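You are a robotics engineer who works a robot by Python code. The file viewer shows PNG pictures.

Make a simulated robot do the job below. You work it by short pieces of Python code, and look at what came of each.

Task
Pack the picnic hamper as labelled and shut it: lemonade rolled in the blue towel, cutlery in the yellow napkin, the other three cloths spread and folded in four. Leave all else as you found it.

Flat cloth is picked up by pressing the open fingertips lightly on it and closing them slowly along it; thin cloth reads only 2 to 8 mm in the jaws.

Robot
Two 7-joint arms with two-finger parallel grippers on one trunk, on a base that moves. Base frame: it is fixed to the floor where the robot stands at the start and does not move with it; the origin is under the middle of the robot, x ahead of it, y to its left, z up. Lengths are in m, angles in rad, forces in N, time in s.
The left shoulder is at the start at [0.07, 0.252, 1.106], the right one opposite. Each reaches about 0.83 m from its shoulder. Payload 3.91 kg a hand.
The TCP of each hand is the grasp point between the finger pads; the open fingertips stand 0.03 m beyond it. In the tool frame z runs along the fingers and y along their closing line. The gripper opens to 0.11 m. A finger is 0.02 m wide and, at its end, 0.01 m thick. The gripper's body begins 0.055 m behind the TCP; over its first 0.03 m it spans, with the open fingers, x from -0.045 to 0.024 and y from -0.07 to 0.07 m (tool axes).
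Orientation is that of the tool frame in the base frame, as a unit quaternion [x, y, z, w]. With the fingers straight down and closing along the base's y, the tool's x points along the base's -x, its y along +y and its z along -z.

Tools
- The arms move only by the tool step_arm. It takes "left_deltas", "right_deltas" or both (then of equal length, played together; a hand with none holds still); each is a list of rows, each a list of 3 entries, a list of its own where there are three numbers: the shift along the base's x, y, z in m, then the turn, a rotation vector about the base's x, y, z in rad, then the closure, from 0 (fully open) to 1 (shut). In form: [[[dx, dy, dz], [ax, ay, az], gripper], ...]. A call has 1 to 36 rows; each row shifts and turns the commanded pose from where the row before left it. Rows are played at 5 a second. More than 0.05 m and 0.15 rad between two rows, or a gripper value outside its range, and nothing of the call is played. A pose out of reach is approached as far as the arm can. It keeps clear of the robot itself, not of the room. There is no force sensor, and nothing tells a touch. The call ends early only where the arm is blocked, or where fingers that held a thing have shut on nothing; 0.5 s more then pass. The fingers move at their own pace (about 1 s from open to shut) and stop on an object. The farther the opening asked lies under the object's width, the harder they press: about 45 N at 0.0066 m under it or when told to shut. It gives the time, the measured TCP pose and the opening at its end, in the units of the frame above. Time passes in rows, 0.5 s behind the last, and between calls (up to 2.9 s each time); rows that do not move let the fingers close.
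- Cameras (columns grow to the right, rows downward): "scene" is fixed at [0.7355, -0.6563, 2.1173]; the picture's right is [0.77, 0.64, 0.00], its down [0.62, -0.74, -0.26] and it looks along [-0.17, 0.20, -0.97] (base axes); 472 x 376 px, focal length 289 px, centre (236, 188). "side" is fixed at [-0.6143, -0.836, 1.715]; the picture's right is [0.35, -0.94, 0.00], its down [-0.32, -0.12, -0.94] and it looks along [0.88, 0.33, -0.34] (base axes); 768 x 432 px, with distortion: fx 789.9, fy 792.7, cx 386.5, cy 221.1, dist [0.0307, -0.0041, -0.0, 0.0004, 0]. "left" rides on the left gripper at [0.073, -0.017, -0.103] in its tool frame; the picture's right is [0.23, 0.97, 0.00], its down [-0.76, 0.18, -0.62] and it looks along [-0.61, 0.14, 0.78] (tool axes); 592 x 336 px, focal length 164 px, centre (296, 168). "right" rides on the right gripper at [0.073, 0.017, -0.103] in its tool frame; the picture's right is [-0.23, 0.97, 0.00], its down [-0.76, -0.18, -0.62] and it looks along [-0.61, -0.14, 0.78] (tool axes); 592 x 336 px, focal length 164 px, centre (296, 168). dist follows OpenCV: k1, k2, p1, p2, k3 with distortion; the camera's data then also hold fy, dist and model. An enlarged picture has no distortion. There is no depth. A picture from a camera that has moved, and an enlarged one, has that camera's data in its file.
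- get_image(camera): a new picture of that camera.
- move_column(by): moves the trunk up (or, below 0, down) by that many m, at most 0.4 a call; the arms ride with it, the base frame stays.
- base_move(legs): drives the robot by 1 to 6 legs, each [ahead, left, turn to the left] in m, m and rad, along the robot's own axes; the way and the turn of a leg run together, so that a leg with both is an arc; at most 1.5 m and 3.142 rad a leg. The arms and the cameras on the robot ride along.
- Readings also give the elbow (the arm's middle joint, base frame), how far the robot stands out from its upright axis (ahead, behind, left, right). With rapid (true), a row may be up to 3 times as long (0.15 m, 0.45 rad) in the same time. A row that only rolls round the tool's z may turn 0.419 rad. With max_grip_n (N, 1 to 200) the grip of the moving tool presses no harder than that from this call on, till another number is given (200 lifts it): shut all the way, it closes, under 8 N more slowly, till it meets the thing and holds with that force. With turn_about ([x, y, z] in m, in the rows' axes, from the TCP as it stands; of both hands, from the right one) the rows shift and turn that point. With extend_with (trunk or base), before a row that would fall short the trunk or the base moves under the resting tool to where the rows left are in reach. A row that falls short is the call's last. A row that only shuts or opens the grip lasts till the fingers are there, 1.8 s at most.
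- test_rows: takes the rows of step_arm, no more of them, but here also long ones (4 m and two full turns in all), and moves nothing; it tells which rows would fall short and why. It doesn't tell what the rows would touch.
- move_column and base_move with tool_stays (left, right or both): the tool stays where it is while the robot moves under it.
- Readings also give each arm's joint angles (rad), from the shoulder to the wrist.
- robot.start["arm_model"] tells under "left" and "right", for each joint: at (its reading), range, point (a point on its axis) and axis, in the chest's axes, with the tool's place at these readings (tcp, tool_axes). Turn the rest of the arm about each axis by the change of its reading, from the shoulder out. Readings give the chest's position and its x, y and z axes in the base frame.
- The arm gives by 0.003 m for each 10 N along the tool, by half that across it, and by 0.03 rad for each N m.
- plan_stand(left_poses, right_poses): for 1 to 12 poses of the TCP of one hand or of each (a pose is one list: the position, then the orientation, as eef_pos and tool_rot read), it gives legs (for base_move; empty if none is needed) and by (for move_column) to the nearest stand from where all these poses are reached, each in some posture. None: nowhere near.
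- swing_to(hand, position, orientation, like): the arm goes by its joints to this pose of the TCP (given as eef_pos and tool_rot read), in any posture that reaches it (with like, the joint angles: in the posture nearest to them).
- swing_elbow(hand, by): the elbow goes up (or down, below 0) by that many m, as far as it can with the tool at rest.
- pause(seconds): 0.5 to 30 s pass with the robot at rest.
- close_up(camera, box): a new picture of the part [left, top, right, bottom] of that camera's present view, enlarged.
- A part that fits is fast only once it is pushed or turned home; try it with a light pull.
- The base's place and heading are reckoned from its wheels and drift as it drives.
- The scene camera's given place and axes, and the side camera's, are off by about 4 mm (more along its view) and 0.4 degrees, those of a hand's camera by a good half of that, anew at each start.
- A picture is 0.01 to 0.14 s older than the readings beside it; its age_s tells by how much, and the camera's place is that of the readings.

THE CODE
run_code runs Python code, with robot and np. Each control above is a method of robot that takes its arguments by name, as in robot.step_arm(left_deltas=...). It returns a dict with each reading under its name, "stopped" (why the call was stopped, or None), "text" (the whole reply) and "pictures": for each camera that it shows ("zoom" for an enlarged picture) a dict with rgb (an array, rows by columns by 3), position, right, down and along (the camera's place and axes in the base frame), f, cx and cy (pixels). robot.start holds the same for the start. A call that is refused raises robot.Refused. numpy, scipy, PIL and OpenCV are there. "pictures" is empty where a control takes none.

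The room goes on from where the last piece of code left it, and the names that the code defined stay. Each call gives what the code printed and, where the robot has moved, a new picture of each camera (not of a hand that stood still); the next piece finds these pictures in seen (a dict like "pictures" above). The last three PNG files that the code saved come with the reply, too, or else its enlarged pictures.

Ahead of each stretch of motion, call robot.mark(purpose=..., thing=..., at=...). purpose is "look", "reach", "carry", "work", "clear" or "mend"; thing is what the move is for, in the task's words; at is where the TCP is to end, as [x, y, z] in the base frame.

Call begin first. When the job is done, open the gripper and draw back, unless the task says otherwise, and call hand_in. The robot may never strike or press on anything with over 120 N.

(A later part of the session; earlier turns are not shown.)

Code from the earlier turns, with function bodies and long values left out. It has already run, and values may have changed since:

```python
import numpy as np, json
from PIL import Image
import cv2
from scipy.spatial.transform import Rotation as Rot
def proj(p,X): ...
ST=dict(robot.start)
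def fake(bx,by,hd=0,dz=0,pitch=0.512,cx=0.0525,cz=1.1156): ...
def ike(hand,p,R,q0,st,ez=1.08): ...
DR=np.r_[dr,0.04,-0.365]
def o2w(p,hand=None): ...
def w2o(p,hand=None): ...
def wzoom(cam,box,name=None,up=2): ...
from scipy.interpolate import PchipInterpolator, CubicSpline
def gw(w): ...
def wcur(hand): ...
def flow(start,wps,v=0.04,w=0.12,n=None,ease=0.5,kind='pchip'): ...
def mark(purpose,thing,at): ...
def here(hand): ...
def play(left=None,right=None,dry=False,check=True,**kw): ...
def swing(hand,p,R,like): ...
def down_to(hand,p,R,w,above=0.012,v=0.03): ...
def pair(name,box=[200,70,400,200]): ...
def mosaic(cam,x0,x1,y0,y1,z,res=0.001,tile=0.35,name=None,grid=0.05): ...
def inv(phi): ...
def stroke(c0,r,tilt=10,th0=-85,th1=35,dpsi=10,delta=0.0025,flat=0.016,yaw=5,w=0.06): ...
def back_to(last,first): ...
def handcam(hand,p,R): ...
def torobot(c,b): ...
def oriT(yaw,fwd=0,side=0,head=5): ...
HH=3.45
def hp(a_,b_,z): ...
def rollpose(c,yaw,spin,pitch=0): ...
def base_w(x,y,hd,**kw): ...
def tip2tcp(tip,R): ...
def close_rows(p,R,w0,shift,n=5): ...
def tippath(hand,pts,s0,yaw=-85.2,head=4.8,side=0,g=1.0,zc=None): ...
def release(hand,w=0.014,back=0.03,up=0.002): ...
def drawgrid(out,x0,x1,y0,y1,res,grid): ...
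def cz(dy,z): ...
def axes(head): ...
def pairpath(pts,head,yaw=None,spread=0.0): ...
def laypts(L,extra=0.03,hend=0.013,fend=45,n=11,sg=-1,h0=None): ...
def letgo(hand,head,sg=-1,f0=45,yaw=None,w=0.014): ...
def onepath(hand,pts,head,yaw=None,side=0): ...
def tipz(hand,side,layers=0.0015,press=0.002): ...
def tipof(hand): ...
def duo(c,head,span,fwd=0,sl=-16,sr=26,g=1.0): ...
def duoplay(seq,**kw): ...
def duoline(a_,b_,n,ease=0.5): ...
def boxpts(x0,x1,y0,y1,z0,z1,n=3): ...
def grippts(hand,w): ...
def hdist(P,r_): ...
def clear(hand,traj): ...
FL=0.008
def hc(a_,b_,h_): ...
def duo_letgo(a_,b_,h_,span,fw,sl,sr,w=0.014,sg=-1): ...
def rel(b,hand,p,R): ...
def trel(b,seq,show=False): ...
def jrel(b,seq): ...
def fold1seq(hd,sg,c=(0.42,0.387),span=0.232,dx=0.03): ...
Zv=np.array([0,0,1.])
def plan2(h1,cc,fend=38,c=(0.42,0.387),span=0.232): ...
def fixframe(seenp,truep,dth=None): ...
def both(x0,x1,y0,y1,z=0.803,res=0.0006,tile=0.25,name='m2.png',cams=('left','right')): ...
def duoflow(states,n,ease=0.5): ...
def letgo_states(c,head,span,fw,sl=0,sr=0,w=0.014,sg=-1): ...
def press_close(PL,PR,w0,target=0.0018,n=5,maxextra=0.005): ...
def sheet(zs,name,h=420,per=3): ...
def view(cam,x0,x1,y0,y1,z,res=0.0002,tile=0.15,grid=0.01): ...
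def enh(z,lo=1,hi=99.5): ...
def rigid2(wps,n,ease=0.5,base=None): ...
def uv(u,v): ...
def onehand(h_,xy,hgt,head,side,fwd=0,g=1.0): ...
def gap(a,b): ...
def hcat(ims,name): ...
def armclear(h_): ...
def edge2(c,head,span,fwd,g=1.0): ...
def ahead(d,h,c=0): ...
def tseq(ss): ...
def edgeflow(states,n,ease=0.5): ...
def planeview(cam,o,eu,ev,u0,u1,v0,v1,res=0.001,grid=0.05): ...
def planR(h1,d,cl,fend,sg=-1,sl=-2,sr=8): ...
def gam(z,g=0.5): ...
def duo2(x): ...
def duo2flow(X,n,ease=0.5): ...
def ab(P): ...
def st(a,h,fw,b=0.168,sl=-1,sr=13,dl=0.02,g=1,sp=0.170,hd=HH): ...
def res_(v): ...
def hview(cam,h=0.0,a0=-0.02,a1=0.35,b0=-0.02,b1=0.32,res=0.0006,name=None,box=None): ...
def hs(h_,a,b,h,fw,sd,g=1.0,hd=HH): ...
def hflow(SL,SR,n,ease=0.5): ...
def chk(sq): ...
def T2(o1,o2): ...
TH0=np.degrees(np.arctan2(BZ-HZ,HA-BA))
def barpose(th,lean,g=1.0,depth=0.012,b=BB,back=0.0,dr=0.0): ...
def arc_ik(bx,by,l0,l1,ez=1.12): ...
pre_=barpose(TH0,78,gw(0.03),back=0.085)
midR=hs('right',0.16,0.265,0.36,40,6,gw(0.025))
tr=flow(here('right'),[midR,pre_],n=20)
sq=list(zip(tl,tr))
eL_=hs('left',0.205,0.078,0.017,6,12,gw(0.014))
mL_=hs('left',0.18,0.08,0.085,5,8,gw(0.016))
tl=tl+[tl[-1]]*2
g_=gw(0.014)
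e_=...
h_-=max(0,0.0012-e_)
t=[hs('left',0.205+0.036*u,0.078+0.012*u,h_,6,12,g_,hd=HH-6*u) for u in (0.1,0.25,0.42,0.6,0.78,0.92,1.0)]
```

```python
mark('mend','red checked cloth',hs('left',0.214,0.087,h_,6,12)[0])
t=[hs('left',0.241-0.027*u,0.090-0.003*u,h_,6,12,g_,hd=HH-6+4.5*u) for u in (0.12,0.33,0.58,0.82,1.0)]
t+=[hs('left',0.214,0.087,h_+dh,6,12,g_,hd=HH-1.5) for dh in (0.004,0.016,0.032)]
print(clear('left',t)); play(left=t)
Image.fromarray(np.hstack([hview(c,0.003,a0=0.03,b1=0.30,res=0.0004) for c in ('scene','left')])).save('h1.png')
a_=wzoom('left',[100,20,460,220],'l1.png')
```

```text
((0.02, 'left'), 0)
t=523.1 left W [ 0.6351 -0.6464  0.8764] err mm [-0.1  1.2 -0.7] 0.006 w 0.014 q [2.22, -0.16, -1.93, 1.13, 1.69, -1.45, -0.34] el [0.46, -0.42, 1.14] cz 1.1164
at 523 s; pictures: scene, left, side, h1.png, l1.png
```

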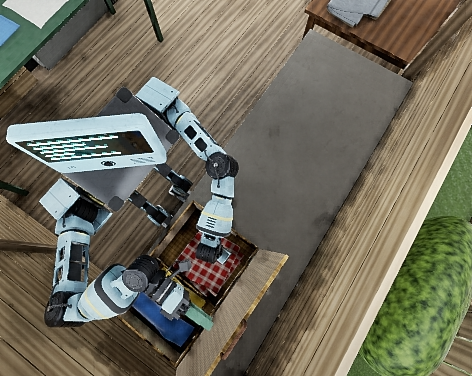

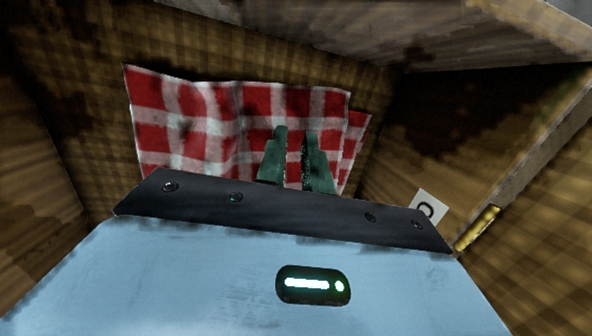

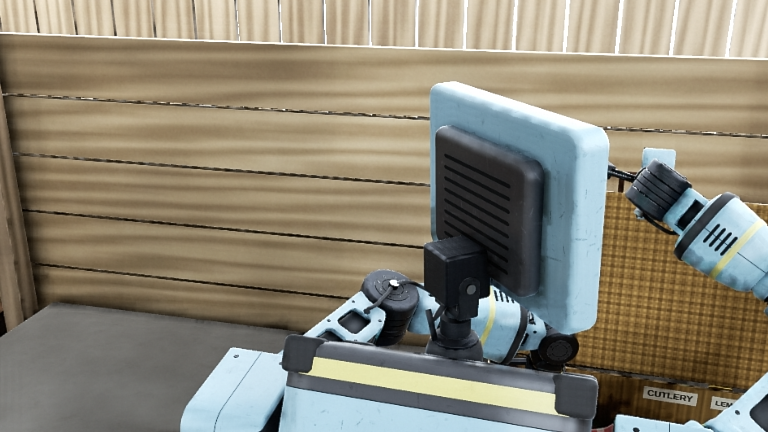

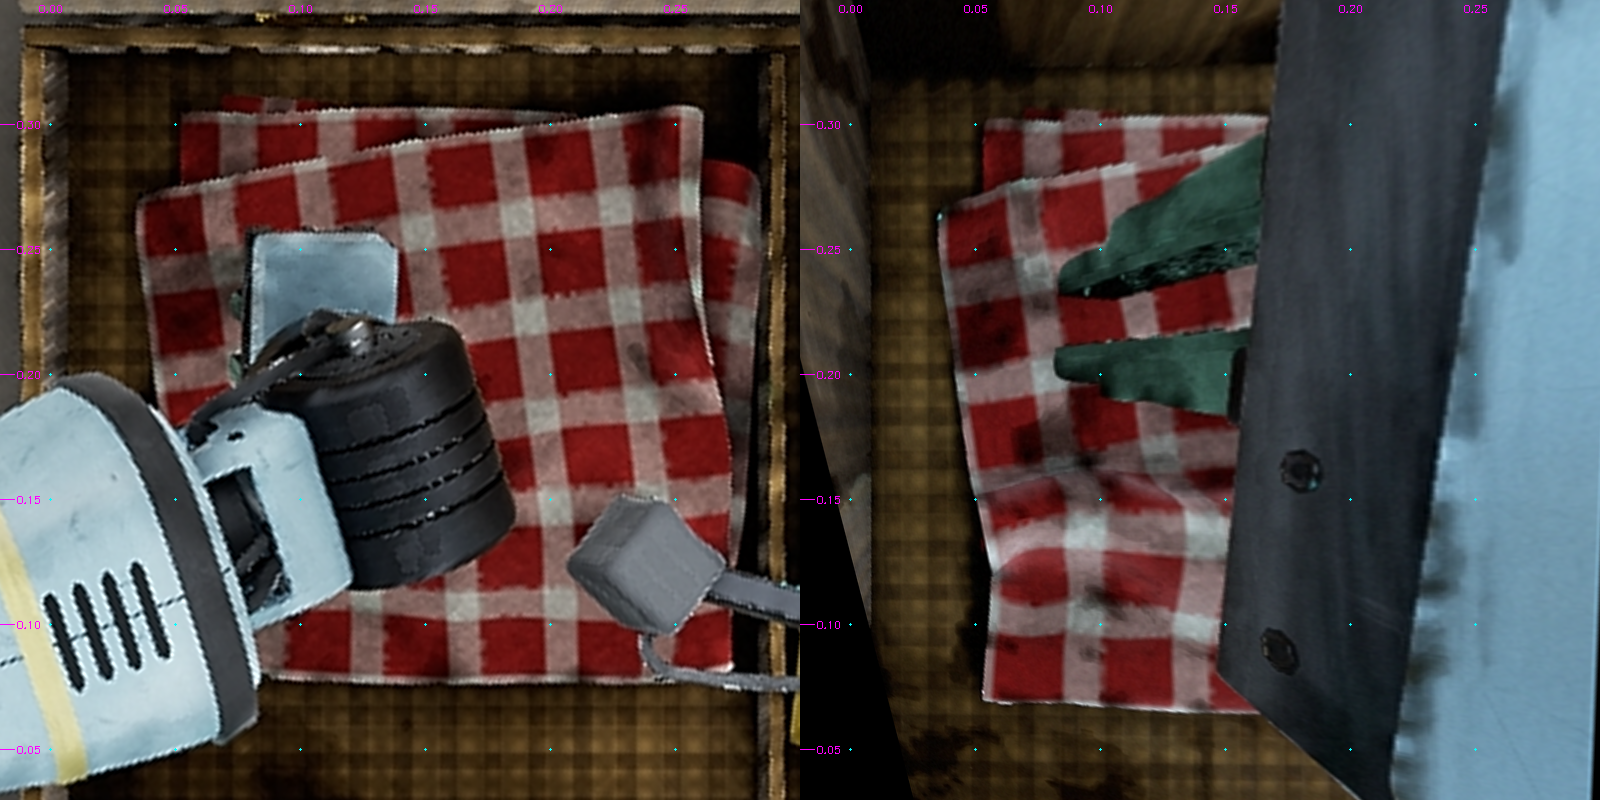

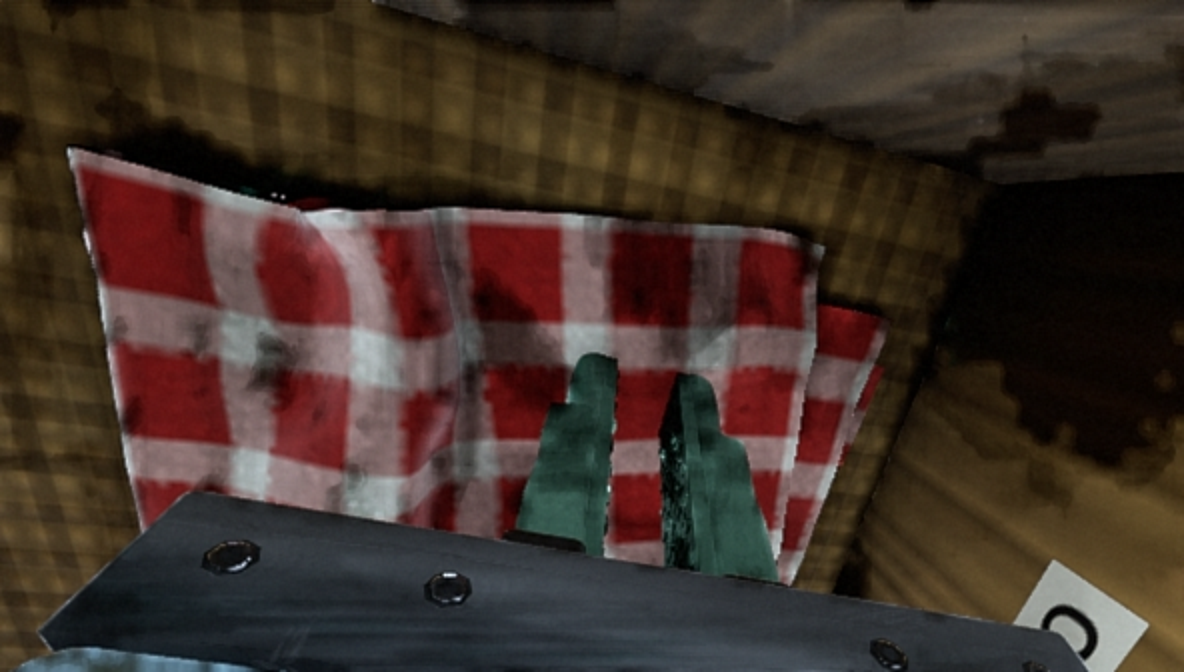

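```python
def contact_pose(a,b,h,fw,sd,hd,g=1.0):
    Q=oriT(hd-90,fw,sd,hd); C=np.array([[x,y,0.03] for x in(-0.008,0.008) for y in(-0.008,0.008)]); W_=Q.apply(C); k=W_[:,2].argmin()
    return (hp(a,b,0.802+FL+h)-W_[k],Q,g)
best=[]
for dh in (-30,-15,0,15,30):
  for fw in (5,10,15,20,25):
    for sd in (15,20,25,30,35):
        t=[contact_pose(0.232,0.042,0.0,fw,sd,HH+dh),contact_pose(0.26,0.047,0.0,fw,sd,HH+dh)]
        c=clear('left',t); best.append((c[0][0],dh,fw,sd,c[0][1]))
best.sort(reverse=True); print(best[:14]); print([b for b in best if b[1]==0 and b[3]<=25][:6])
```

```text
[(0.02, -15, 15, 35, 'left'), (0.018, -30, 5, 35, 'back'), (0.017, 0, 25, 35, 'back'), (0.017, -30, 10, 35, 'left'), (0.014, -15, 20, 35, 'left'), (0.014, -15, 15, 30, 'left'), (0.014, -15, 10, 35, 'back'), (0.014, -30, 15, 35, 'left'), (0.014, -30, 5, 30, 'left'), (0.013, 0, 20, 30, 'back'), (0.012, -15, 10, 30, 'back'), (0.011, 0, 20, 35, 'back'), (0.011, -15, 10, 25, 'back'), (0.01, 0, 25, 30, 'left')]
[(0.009, 0, 15, 20, 'left'), (0.008, 0, 20, 25, 'left'), (0.008, 0, 15, 25, 'back'), (0.006, 0, 25, 25, 'left'), (0.004, 0, 10, 15, 'back'), (0.003, 0, 20, 20, 'left')]
at 523 s; pictures: none, as the robot has not moved
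```

```python
best=[]
for dh in (-30,-20,-10,0):
  for fw in (4,8,12,16,20):
    for sd in (20,25,30,33):
        t=[contact_pose(0.222,0.043,0.0,fw,sd,HH+dh),contact_pose(0.25,0.047,0.0,fw,sd,HH+dh)]
        c=clear('left',t); best.append((c[0][0],dh,fw,sd,c[0][1]))
best.sort(reverse=True); print(best[:14])
cfg=(12,31,HH-10)
tA=flow(here('left'),[contact_pose(0.222,0.044,0.016,*cfg)],n=7)
print(clear('left',tA),gap(tA[-1],here('right')))
play(left=tA+[contact_pose(0.222,0.044,0.0,*cfg),contact_pose(0.25,0.047,0.0,*cfg)],dry=True)
q,e,pts=ike('left',w2o(tA[-1][0],'left'),Rot.from_euler('z',-DR[2])*tA[-1][1],np.array(ST['left_joint angles']),ST,1.11); print(q.round(2),e,pts[3],pts[5])
el=o2w(pts[3]); wr=o2w(pts[5])-Zv*0.016; print(hdist(np.array([el+(wr-el)*t for t in np.linspace(0,1,12)]),np.full(12,0.068)))
```

```text
[(0.024, -10, 12, 33, 'back'), (0.023, -20, 8, 33, 'back'), (0.022, -20, 8, 30, 'left'), (0.021, 0, 20, 33, 'left'), (0.02, -10, 16, 33, 'left'), (0.02, -10, 12, 30, 'left'), (0.02, -30, 4, 33, 'left'), (0.019, -20, 12, 33, 'left'), (0.018, 0, 16, 30, 'back'), (0.018, -20, 12, 30, 'left'), (0.017, 0, 20, 30, 'left'), (0.017, 0, 16, 33, 'back'), (0.017, -10, 8, 33, 'back'), (0.017, -10, 8, 30, 'back')]
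((0.034, 'left'), 6) (np.float64(0.209), array([ 0.  ,  0.  , -0.19]), array([ 0.024, -0.066, -0.085]))
9 rows: every row is in reach
[ 2.13 -0.2  -1.95  1.13  1.38 -1.66 -0.36] 1.7130302071741604e-11 [ 0.46229401 -0.42994607  1.11      ] [ 0.58117523 -0.69905639  1.01676911]
(0.05, 'left')
at 523 s; pictures: scene, side
```

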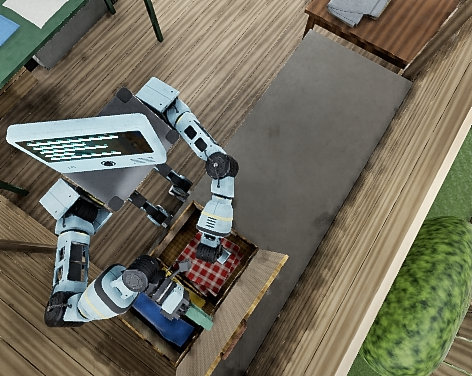

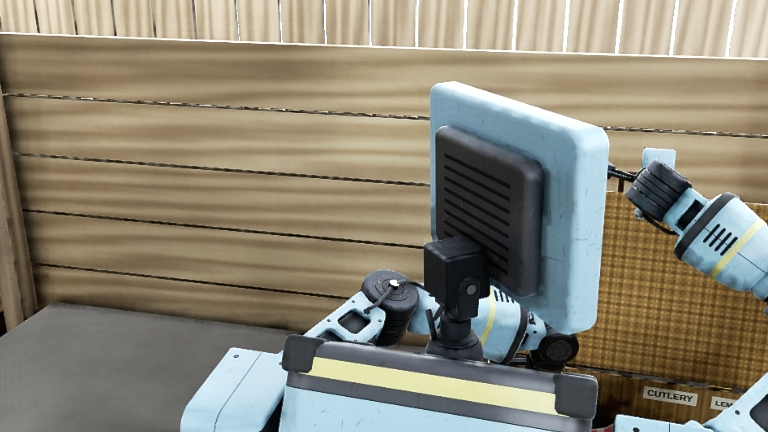

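```python
tA=flow(here('left'),[contact_pose(0.222,0.044,0.012,*cfg)],n=7)
mark('mend','red checked cloth',contact_pose(0.25,0.047,0.0,*cfg)[0])
play(left=tA)
print(armclear('left'))
Image.fromarray(np.hstack([hview(c,0.002,a0=0.10,b1=0.20,res=0.0003) for c in ('scene','left')])).save('h2.png')
a_=wzoom('left',[200,50,420,180],'l1.png')
cp=hp(0.222,0.044,0.802+FL+0.012); print(proj(a_,[cp,cp-Zv*0.011])*2)
```

```text
t=524.9 left W [ 0.6447 -0.6055  0.8523] err mm [ 0.6  1.1 -0.5] 0.004 w 0.0 q [2.19, -0.23, -2.08, 1.13, 1.51, -1.56, -0.34] el [0.46, -0.44, 1.13] cz 1.1169
((0.064, 'left'), array([ 0.467, -0.445,  1.128]), array([ 0.599, -0.699,  1.012]))
[[453.20526748 502.78702447]
 [438.68655584 499.20002397]]
at 525 s; pictures: scene, left, side, h2.png, l1.png
```

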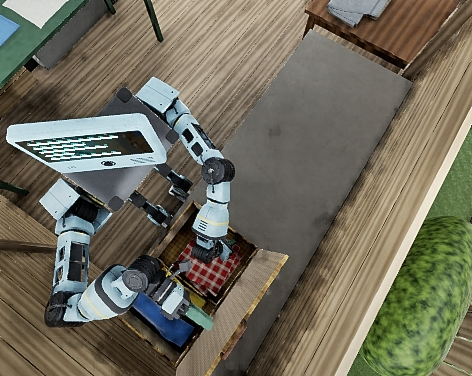

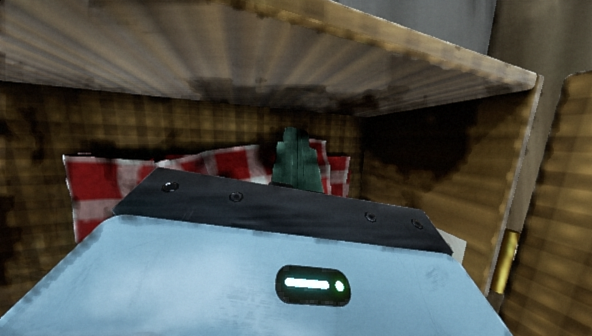

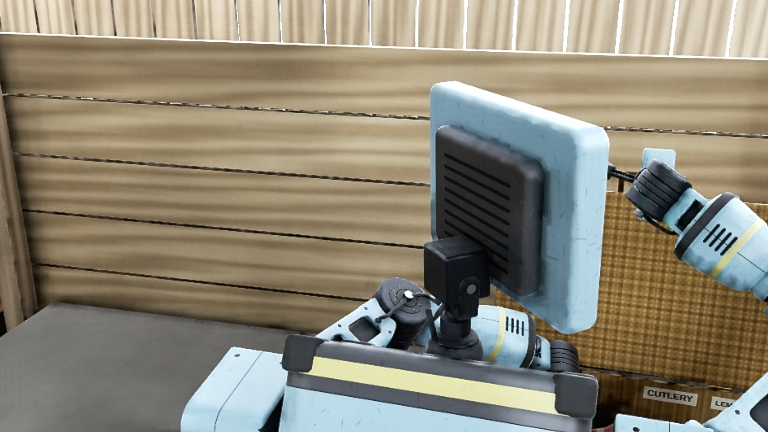

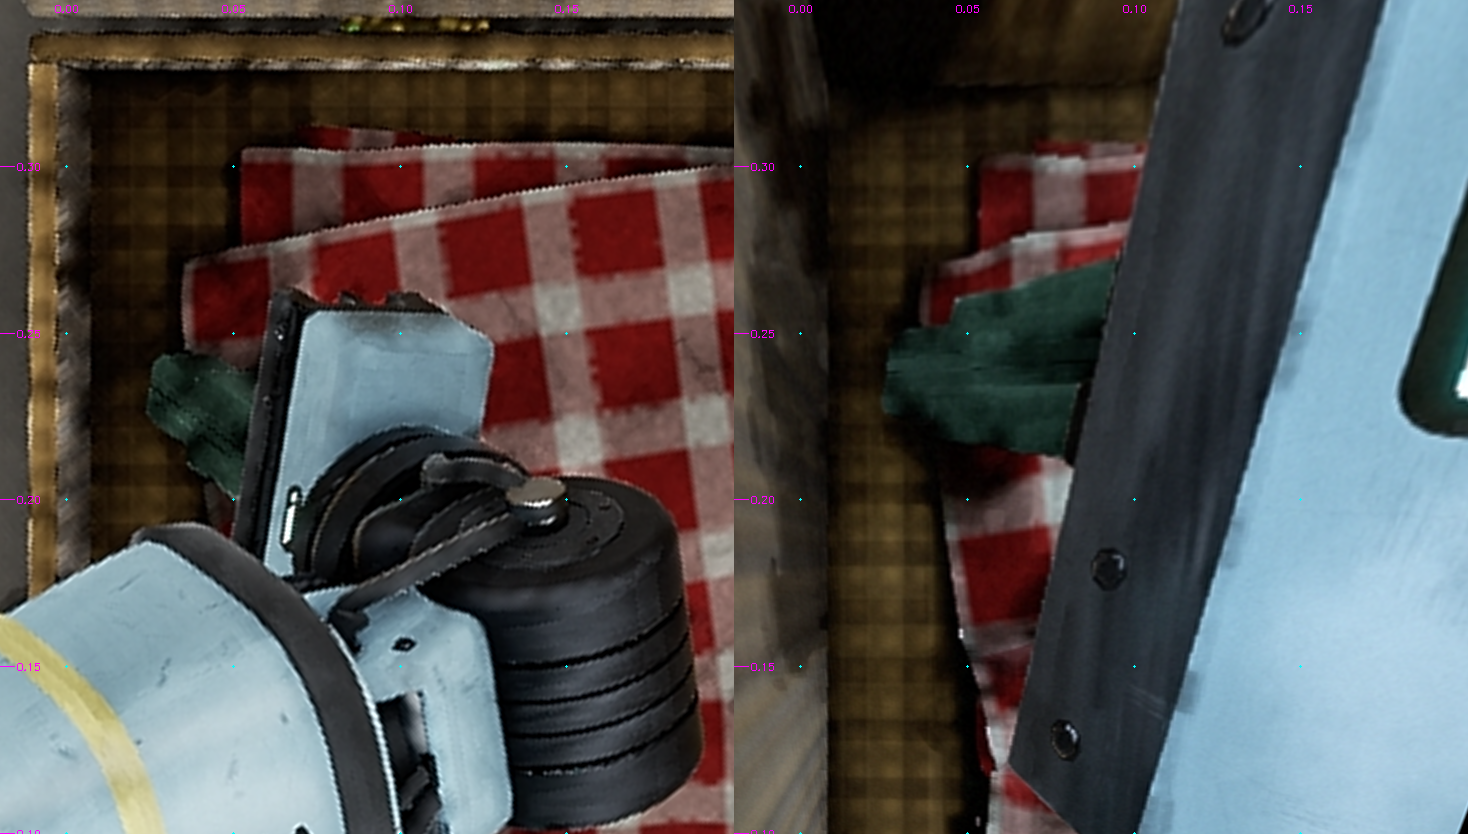

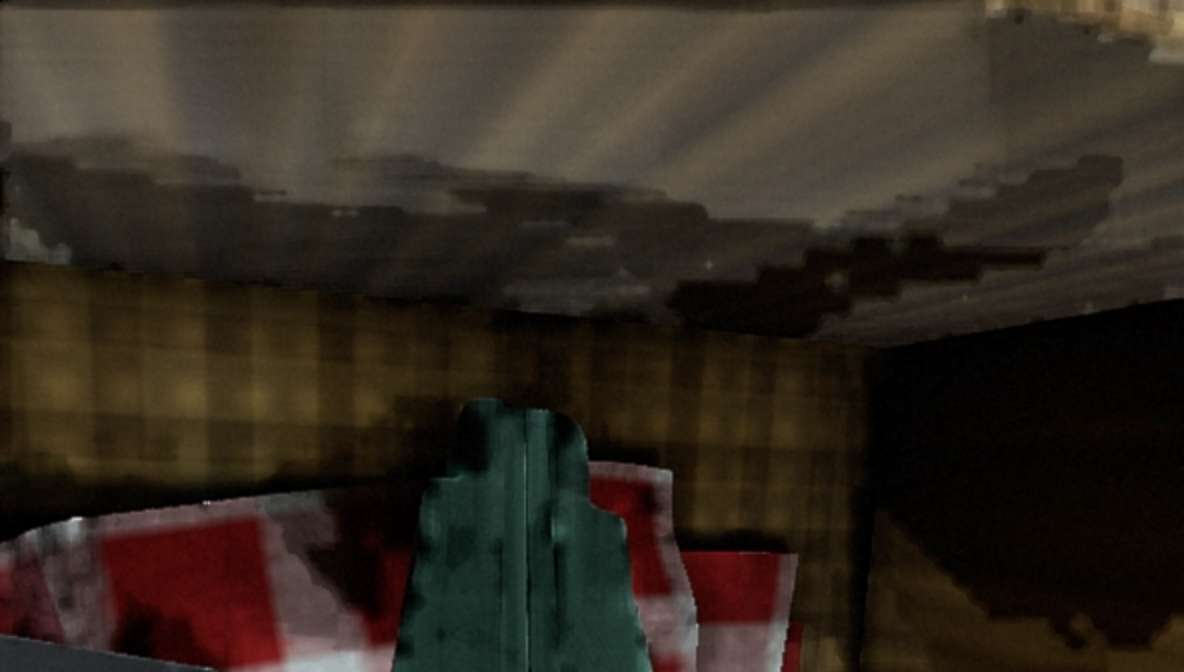

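```python
h_=0.0005
for it in range(4):
    P_=contact_pose(0.222,0.046,h_,*cfg); play(left=[P_,P_] if it==0 else [P_])
    e_=wcur('left')[0][2]-P_[0][2]; print(h_,round(e_,4))
    if e_>0.0004: break
    h_-=0.002
print('contact at',h_+e_)
assert e_>0.0004
h_-=max(0,0.001-e_)
t=[contact_pose(0.222+0.028*u,0.046+0.003*u,h_,*cfg) for u in (0.1,0.28,0.5,0.72,0.9,1.0)]
print(clear('left',t)); play(left=t)
Image.fromarray(np.hstack([hview(c,0.002,a0=0.03,b1=0.30,res=0.0004) for c in ('scene','left')])).save('h1.png')
a_=wzoom('left',[20,60,420,260],'l1.png')
```

```text
t=525.5 left W [ 0.6441 -0.6074  0.8429] err mm [-0.1  1.2  1.6] 0.006 w 0.0 q [2.17, -0.24, -2.08, 1.11, 1.5, -1.56, -0.34] el [0.46, -0.44, 1.12] cz 1.1171
0.0005 0.0016
contact at 0.0021001000019267853
((0.024, 'left'), 0)
t=527.2 left W [ 0.6723 -0.6092  0.8426] err mm [-0.   0.7  1.3] 0.003 w 0.0 q [2.1, -0.27, -2.03, 0.93, 1.42, -1.58, -0.47] el [0.46, -0.45, 1.1] cz 1.1173
at 527 s; pictures: scene, left, side, h1.png, l1.png
```

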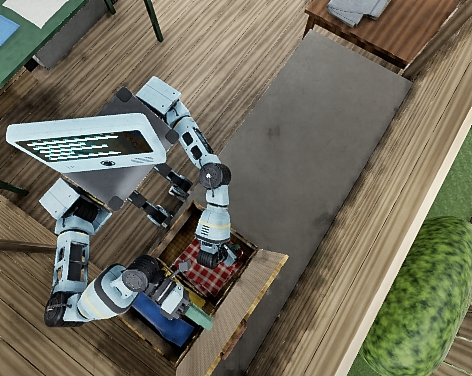

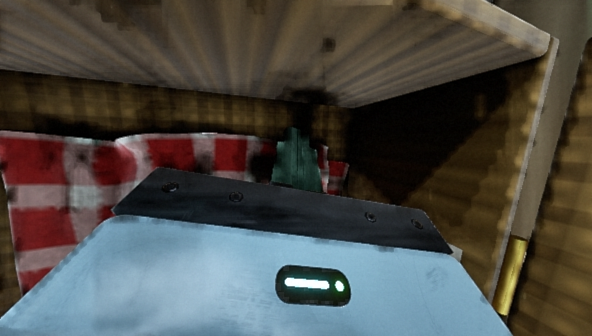

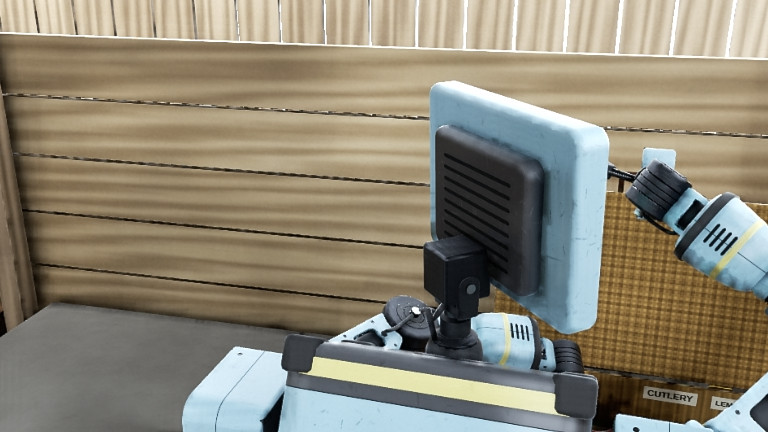

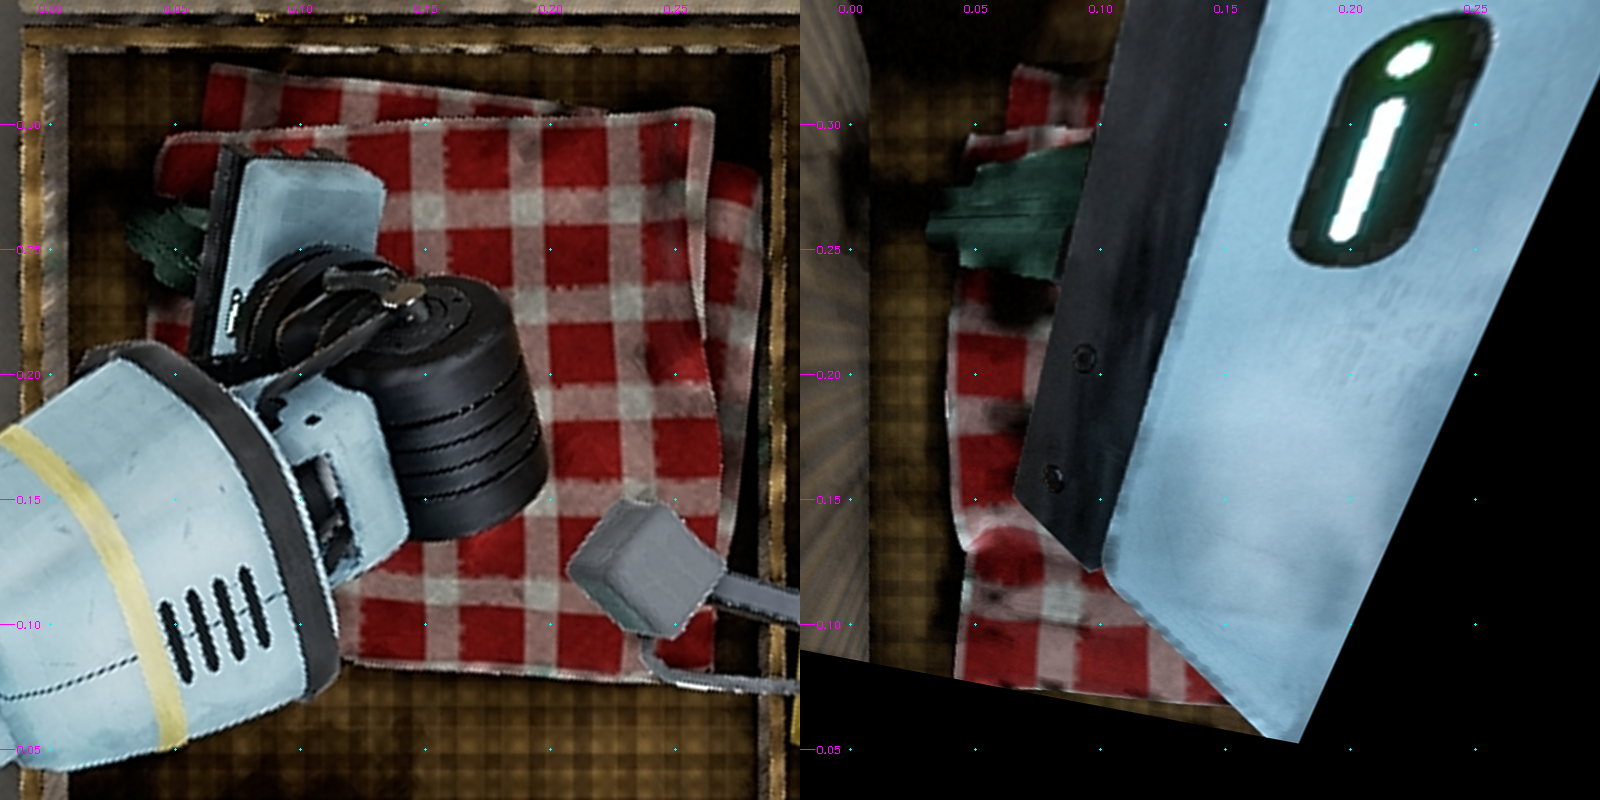

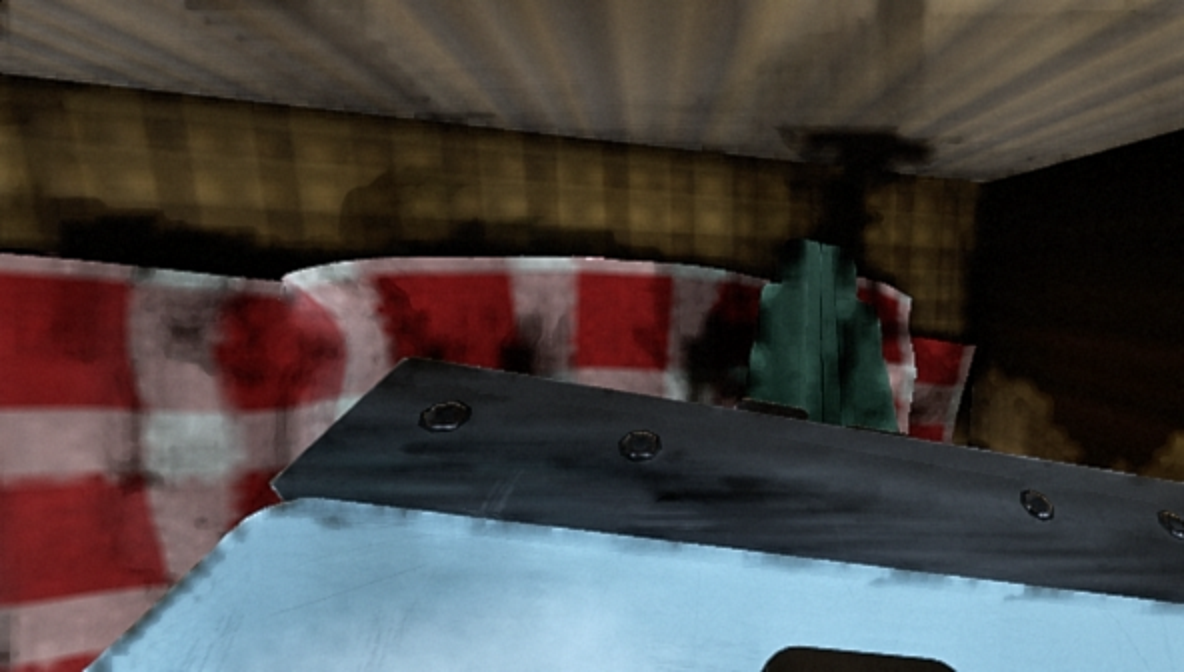

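```python
w1=contact_pose(0.25,0.049,0.015,*cfg); w2=contact_pose(0.235,0.062,0.08,10,24,HH-7,gw(0.01)); w3=hs('left',0.17,0.03,0.20,3,6,gw(0.03))
t=flow(here('left'),[w1,w2,w3],n=12); print(clear('left',t),min(gap(a,here('right'))[0] for a in t))
mark('clear','red checked cloth',w3[0]); play(left=t)
Image.fromarray(np.hstack([hview(c,0.005,a0=0.0,b1=0.32,res=0.00045) for c in ('scene','left')])).save('h2.png')
a_=wzoom('left',[170,40,430,200],'l1.png')
s_=wzoom('scene',[100,195,270,376],'s1.png')
```

```text
((0.024, 'back'), 0) 0.092
t=530.1 left W [ 0.5898 -0.5884  1.0393] err mm [ 0.5  1.8 -0.4] 0.006 w 0.0301 q [2.36, 0.14, -1.57, 1.48, 1.76, -1.72, -0.24] el [0.46, -0.32, 1.2] cz 1.1192
at 530 s; pictures: scene, left, side, h2.png, l1.png, s1.png
```

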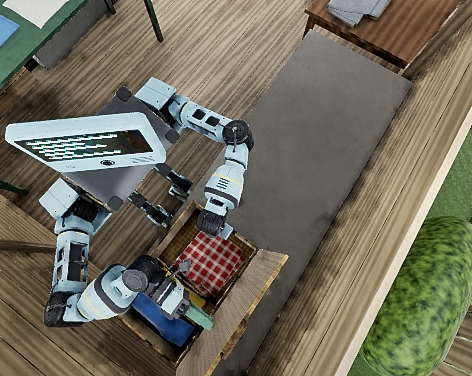

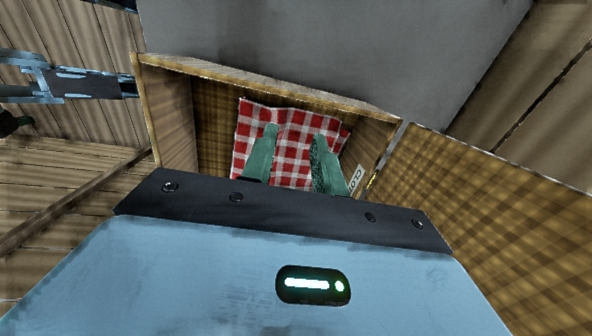

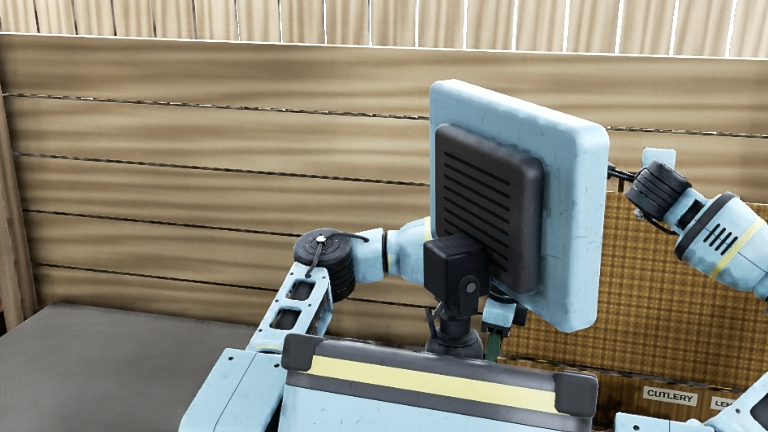

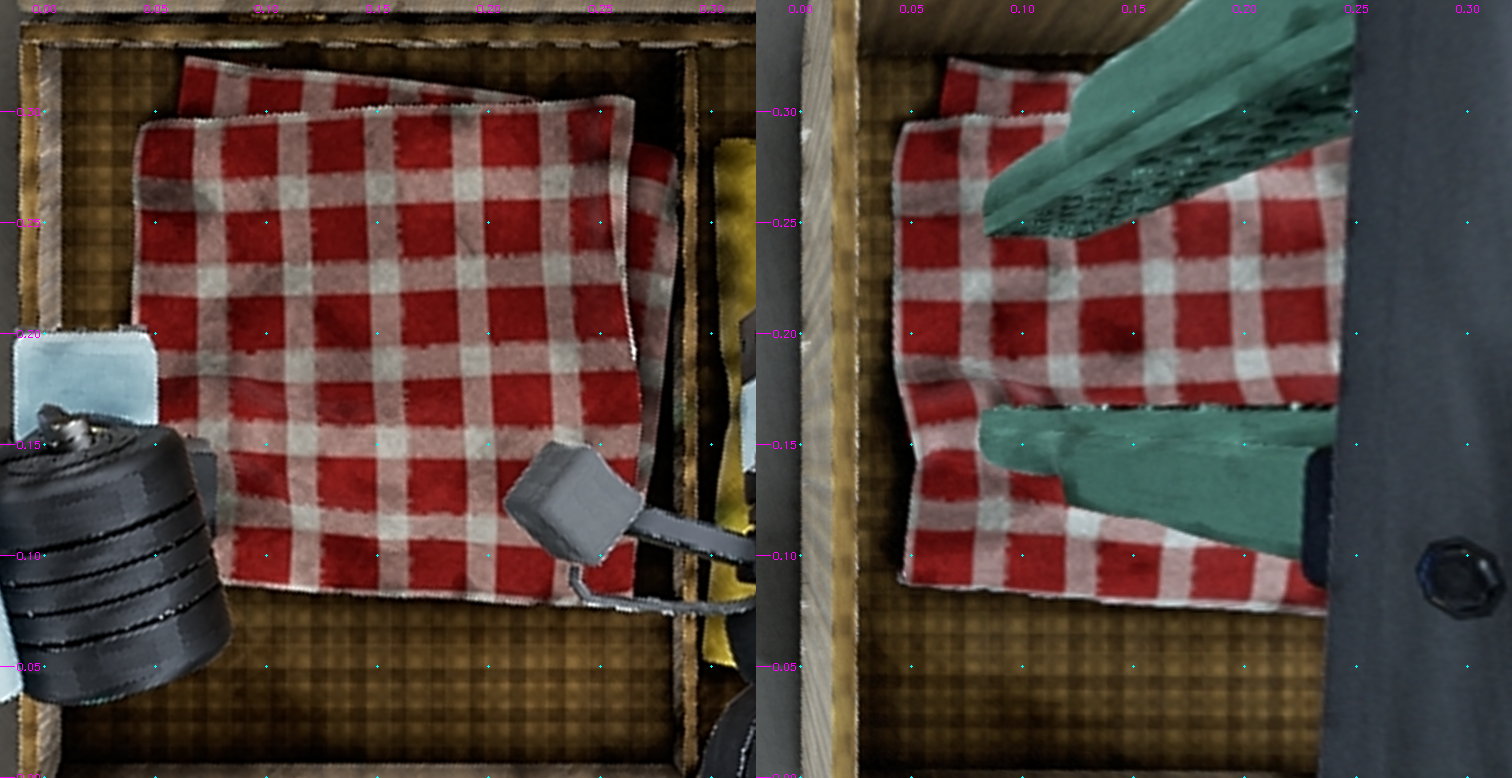

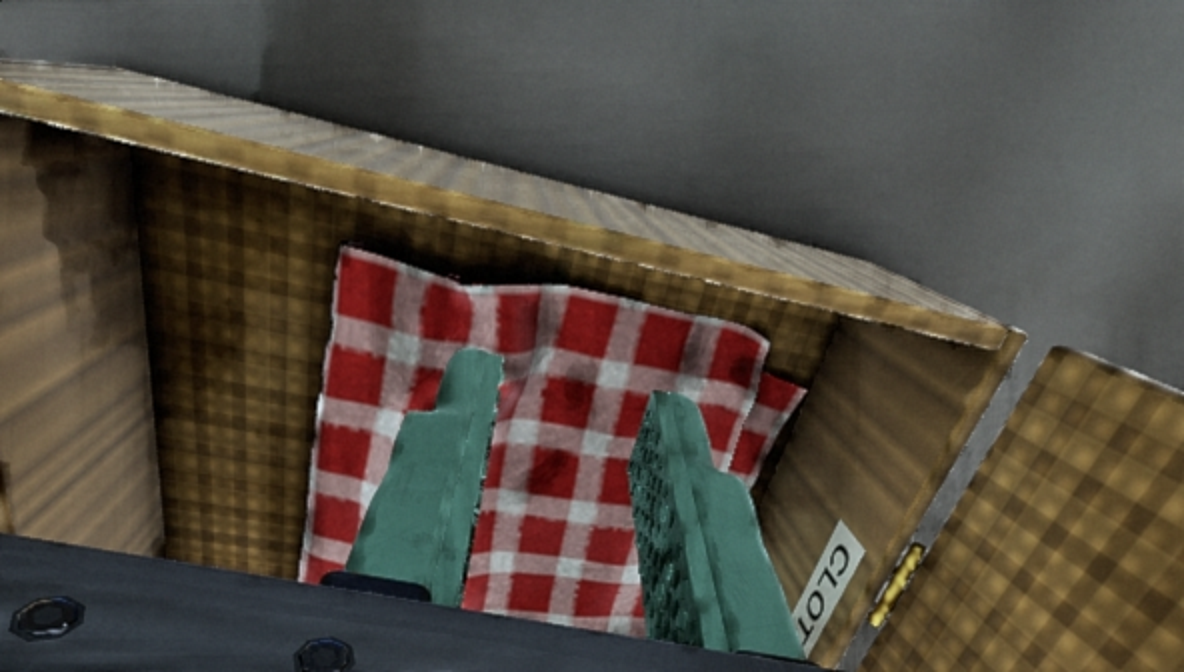

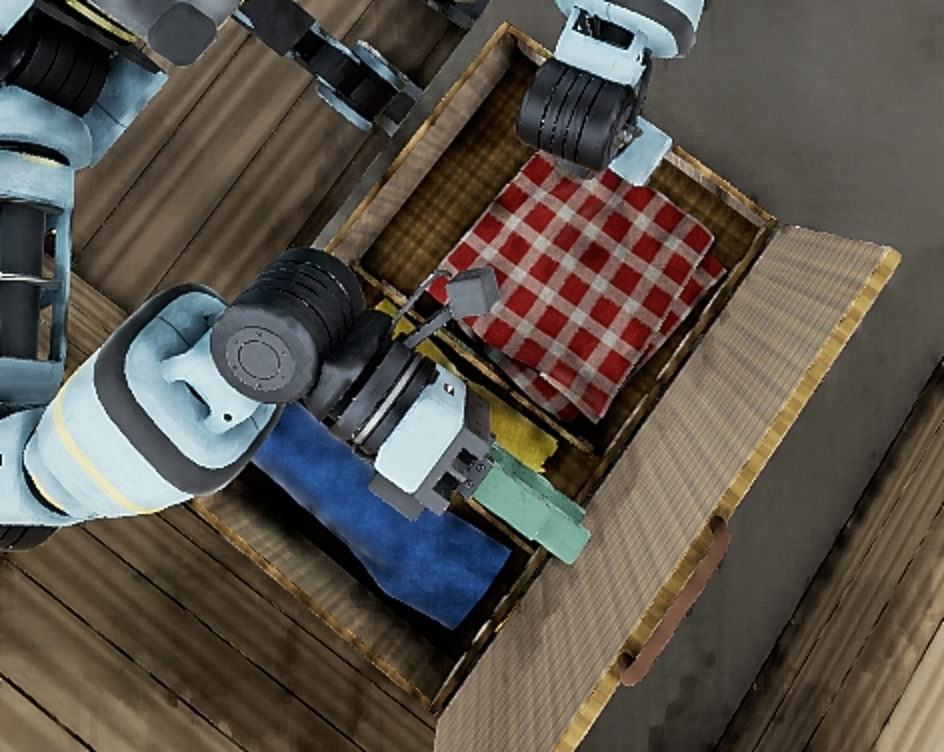

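```python
b_=wzoom('right',[230,45,370,175])
im=cv2.resize(b_['rgb'],None,fx=2,fy=2,interpolation=cv2.INTER_CUBIC).copy()
pts=[hp(0.4072,0.2125,1.2646),hp(0.4125,0.2121,1.2978),hp(0.4122,0.262,1.298),hp(0.4118,0.312,1.2984),hp(0.4067,0.3121,1.265)]
p_,R_=wcur('right'); ax=[p_+R_.apply([0,0,z]) for z in (0.03,0.06,0.09,0.103)]
for u,v in proj(b_,pts)*2: cv2.circle(im,(int(u),int(v)),4,(0,255,255),-1)
for u,v in proj(b_,ax)*2: cv2.circle(im,(int(u),int(v)),3,(255,0,255),-1)
Image.fromarray(im).save('r2.png'); print((proj(b_,pts)*2).round(0))
# closing arc
def lean_of(th): return float(np.interp(th,[0,12,30,55,80,TH0],[-12,2,30,62,76,78]))
q=np.array(ST['right_joint angles'])
for th in [TH0,90,80,70,60,50,40,30,20,12,6,0]:
    p,R,_=barpose(th,lean_of(th)); q,e,P=ike('right',w2o(p,'right'),Rot.from_euler('z',-DR[2])*R,q,ST,1.18 if th>30 else 1.13)
    print(round(th),round(e,4),q.round(2),o2w(P[3]).round(2),round(np.linalg.norm(P[5]-P[1]),3))
```

```text
[[365. 175.]
 [512. 133.]
 [568. 360.]
 [610. 530.]
 [496. 550.]]
101 0.0 [ 2.29  0.61 -1.18  1.46 -2.46  1.15 -0.71] [ 0.47 -1.02  1.18] 0.518
90 0.0 [ 2.3   0.72 -1.12  1.74 -2.42  1.34 -0.65] [ 0.45 -1.05  1.18] 0.459
80 0.0 [ 2.31  0.81 -1.08  1.97 -2.35  1.49 -0.57] [ 0.43 -1.07  1.18] 0.405
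70 0.0 [ 2.31  0.85 -0.98  2.14 -2.21  1.69 -0.51] [ 0.42 -1.09  1.18] 0.362
60 0.0 [ 2.31  0.88 -0.91  2.29 -2.04  1.84 -0.41] [ 0.41 -1.09  1.18] 0.319
50 0.0 [ 2.3   0.89 -0.83  2.4  -1.8   1.97 -0.27] [ 0.41 -1.1   1.18] 0.288
40 0.0 [ 2.32  0.91 -0.84  2.47 -1.52  2.01 -0.11] [ 0.4  -1.1   1.18] 0.27
30 0.0052 [ 2.24  0.92 -0.83  2.51 -1.32  2.01  0.  ] [ 0.4  -1.11  1.16] 0.256
20 0.0117 [ 2.08  0.93 -0.86  2.51 -1.21  1.99  0.04] [ 0.41 -1.11  1.13] 0.256
12 0.0087 [ 2.12  1.03 -1.15  2.51 -1.2   1.82 -0.03] [ 0.39 -1.12  1.13] 0.256
6 0.0045 [ 2.16  1.06 -1.38  2.51 -1.24  1.7  -0.08] [ 0.38 -1.13  1.13] 0.256
0 0.0 [ 2.19  1.06 -1.61  2.48 -1.28  1.59 -0.15] [ 0.38 -1.13  1.13] 0.266
at 530 s; pictures: r2.png
```

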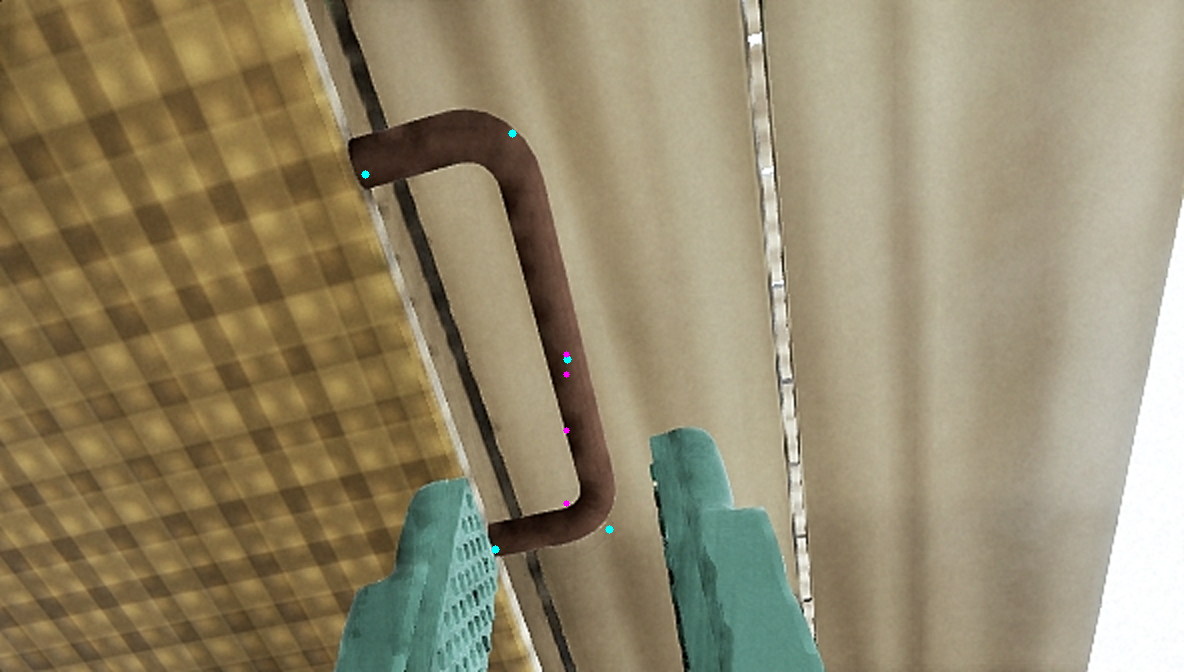

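```python
def lean_of(th): return float(np.interp(th,[0,10,25,50,80,TH0],[2,18,42,68,77,78]))
for bx,by in[(0.005,-0.59),(-0.01,-0.60),(0.015,-0.56)]:
    st_=fake(bx,by,0.065); q=np.array(ST['right_joint angles']); print(bx,by)
    for th in [TH0,90,75,60,50,40,30,20,12,6,0]:
        p,R,_=barpose(th,lean_of(th)); q,e,P=ike('right',p,R,q,st_,1.18 if th>30 else 1.13)
        print('  ',round(th),round(e,4),q.round(2),P[3].round(2),round(np.linalg.norm(P[5]-P[1]),3))
print(ST['stands out'])
```

```text
0.005 -0.59
   101 0.0 [ 2.27  0.41 -1.05  0.92 -2.42  0.91 -1.06] [ 0.4  -0.93  1.18] 0.601
   90 0.0 [ 2.3   0.63 -1.14  1.34 -2.39  1.09 -0.85] [ 0.38 -0.99  1.18] 0.539
   75 0.0 [ 2.34  0.83 -1.17  1.77 -2.32  1.29 -0.67] [ 0.34 -1.05  1.18] 0.453
   60 0.0 [ 2.4   1.   -1.2   2.1  -2.19  1.45 -0.52] [ 0.3  -1.09  1.18] 0.37
   50 0.0 [ 2.47  1.11 -1.27  2.31 -2.11  1.49 -0.4 ] [ 0.27 -1.11  1.18] 0.314
   40 0.0 [ 2.52  1.16 -1.3   2.42 -1.91  1.57 -0.34] [ 0.25 -1.12  1.18] 0.283
   30 0.0 [ 2.12  1.13 -0.9   2.51 -1.81  1.78 -0.32] [ 0.27 -1.12  1.13] 0.258
   20 0.0053 [ 2.14  1.17 -1.05  2.51 -1.67  1.75 -0.28] [ 0.26 -1.12  1.13] 0.256
   12 0.0 [ 2.18  1.19 -1.26  2.5  -1.59  1.69 -0.28] [ 0.26 -1.13  1.13] 0.261
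   6 0.0 [ 2.21  1.18 -1.44  2.44 -1.54  1.63 -0.31] [ 0.26 -1.12  1.13] 0.278
   0 0.0 [ 2.24  1.14 -1.62  2.35 -1.49  1.58 -0.36] [ 0.27 -1.12  1.13] 0.304
-0.01 -0.6
   101 0.0 [ 2.26  0.32 -0.94  0.78 -2.49  0.88 -1.14] [ 0.4  -0.91  1.18] 0.615
   90 0.0 [ 2.29  0.57 -1.12  1.26 -2.41  1.07 -0.87] [ 0.37 -0.98  1.18] 0.552
   75 0.0 [ 2.33  0.78 -1.17  1.71 -2.35  1.28 -0.68] [ 0.33 -1.05  1.18] 0.466
   60 0.0 [ 2.38  0.95 -1.2   2.06 -2.22  1.44 -0.52] [ 0.3  -1.09  1.18] 0.382
   50 0.0 [ 2.44  1.06 -1.27  2.27 -2.15  1.49 -0.4 ] [ 0.27 -1.11  1.18] 0.326
   40 0.0 [ 2.47  1.11 -1.29  2.38 -1.95  1.58 -0.34] [ 0.25 -1.12  1.18] 0.296
   30 0.0 [ 2.12  1.07 -0.94  2.46 -1.86  1.79 -0.32] [ 0.27 -1.12  1.13] 0.27
   20 0.0 [ 2.14  1.12 -1.09  2.49 -1.71  1.75 -0.27] [ 0.26 -1.12  1.13] 0.263
   12 0.0 [ 2.18  1.14 -1.27  2.45 -1.61  1.69 -0.28] [ 0.26 -1.13  1.13] 0.275
   6 0.0 [ 2.2   1.12 -1.44  2.39 -1.56  1.64 -0.31] [ 0.26 -1.12  1.13] 0.293
   0 0.0 [ 2.22  1.09 -1.61  2.29 -1.5   1.58 -0.36] [ 0.27 -1.12  1.13] 0.319
0.015 -0.56
   101 0.0 [ 2.28  0.51 -1.1   0.99 -2.36  0.91 -1.05] [ 0.4  -0.93  1.18] 0.591
   90 0.0 [ 2.32  0.71 -1.16  1.39 -2.34  1.07 -0.86] [ 0.37 -0.99  1.18] 0.53
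   75 0.0 [ 2.37  0.92 -1.2   1.8  -2.27  1.25 -0.69] [ 0.33 -1.04  1.18] 0.445
   60 0.0 [ 2.47  1.11 -1.26  2.13 -2.13  1.38 -0.55] [ 0.28 -1.08  1.18] 0.363
   50 0.0 [ 2.6   1.23 -1.4   2.33 -2.05  1.4  -0.44] [ 0.24 -1.1   1.18] 0.307
   40 0.0 [ 2.72  1.29 -1.5   2.44 -1.85  1.47 -0.41] [ 0.22 -1.11  1.18] 0.277
   30 0.0037 [ 2.12  1.27 -0.88  2.51 -1.75  1.7  -0.41] [ 0.24 -1.11  1.13] 0.256
   20 0.0111 [ 2.15  1.3  -1.04  2.51 -1.62  1.7  -0.4 ] [ 0.23 -1.11  1.13] 0.256
   12 0.0022 [ 2.23  1.32 -1.3   2.51 -1.55  1.65 -0.38] [ 0.23 -1.11  1.13] 0.256
   6 0.0 [ 2.27  1.3  -1.49  2.47 -1.52  1.61 -0.4 ] [ 0.24 -1.11  1.13] 0.27
   0 0.0 [ 2.29  1.25 -1.67  2.38 -1.49  1.58 -0.44] [ 0.25 -1.1   1.13] 0.295
[0.67, 0.3, 0.33, 0.54]
at 530 s; pictures: none, as the robot has not moved
```

```python
def lean_of(th): return float(PchipInterpolator([0,10,25,50,80,TH0+3],[-2,9,28,58,75,78.3])(th))
st_=fake(0.005,-0.608,0.065); q=np.array(ST['right_joint angles']); es=[]
for th in [TH0,90,75,60,50,40,30,20,12,6,0]:
    p,R,_=barpose(th,lean_of(th)); q,e,P=ike('right',p,R,q,st_,1.18 if th>30 else 1.14); es.append(e)
    print('  ',round(th),round(lean_of(th)),round(e,4),q.round(2),P[3].round(2),round(np.linalg.norm(P[5]-P[1]),3))
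assert max(es)<0.001
mark('reach','hamper lid',barpose(TH0,78)[0])
base_w(0.005,-0.612,0.065,tool_stays='right')
print(ab(tipof('right')),ab(tipof('left')),ST['right_joint angles'],armclear('left'),armclear('right'))
def showhandle(name):
    global b_
    b_=wzoom('right',[230,45,370,175])
    im=cv2.resize(b_['rgb'],None,fx=2,fy=2,interpolation=cv2.INTER_CUBIC).copy()
    pts=[hp(0.4072,0.2125,1.2646),hp(0.4125,0.2121,1.2978),hp(0.4122,0.262,1.298),hp(0.4118,0.312,1.2984),hp(0.4067,0.3121,1.265)]
    for u,v in proj(b_,pts)*2: cv2.circle(im,(int(u),int(v)),4,(0,255,255),-1)
    Image.fromarray(im).save(name); print((proj(b_,pts)*2).round(0))
showhandle('r3.png')
o=both(0.38,0.80,-0.92,-0.48,z=0.928,cams=('left','scene'),res=0.0006)
```

```text
101 78 0.0 [ 2.27  0.38 -1.05  0.91 -2.46  0.92 -1.03] [ 0.41 -0.93  1.18] 0.601
   90 77 0.0 [ 2.29  0.58 -1.12  1.33 -2.42  1.13 -0.84] [ 0.38 -1.    1.18] 0.541
   75 74 0.0 [ 2.32  0.77 -1.12  1.74 -2.33  1.36 -0.68] [ 0.35 -1.05  1.18] 0.459
   60 65 0.0 [ 2.35  0.89 -1.1   2.03 -2.14  1.58 -0.56] [ 0.32 -1.08  1.18] 0.388
   50 58 0.0 [ 2.38  0.96 -1.1   2.19 -1.97  1.68 -0.46] [ 0.31 -1.1   1.18] 0.348
   40 48 0.0 [ 2.4   1.01 -1.13  2.29 -1.77  1.74 -0.37] [ 0.29 -1.11  1.18] 0.319
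   30 34 0.0 [ 2.16  0.98 -0.92  2.34 -1.64  1.92 -0.31] [ 0.31 -1.1   1.14] 0.304
   20 22 0.0 [ 2.19  1.05 -1.11  2.38 -1.5   1.83 -0.26] [ 0.3  -1.12  1.14] 0.295
   12 11 0.0 [ 2.23  1.08 -1.32  2.37 -1.44  1.73 -0.27] [ 0.29 -1.12  1.14] 0.297
   6 4 0.0 [ 2.26  1.08 -1.5   2.34 -1.43  1.65 -0.29] [ 0.29 -1.12  1.14] 0.305
   0 -2 0.0 [ 2.28  1.06 -1.68  2.29 -1.42  1.57 -0.34] [ 0.29 -1.12  1.14] 0.319
base [-0.002, -0.5946, 0.032] out [0.75, 0.3, 0.33, 0.5] chest [0.0481, -0.5917, 1.1192] t 532.5
[0.34408002 0.26108781 0.50310714] [0.09105454 0.01851597 0.19906351] [2.4, 0.637, -1.311, 1.421, -2.367, 1.091, -0.696] ((0.227, 'left'), array([ 0.381, -0.321,  1.201]), array([ 0.5  , -0.605,  1.228])) ((0.22, 'front'), array([ 0.374, -1.02 ,  1.207]), array([ 0.558, -0.819,  1.353]))
[[362. 174.]
 [511. 132.]
 [567. 362.]
 [609. 534.]
 [494. 554.]]
at 532 s; pictures: scene, right, left, side, r3.png, m2.png
```

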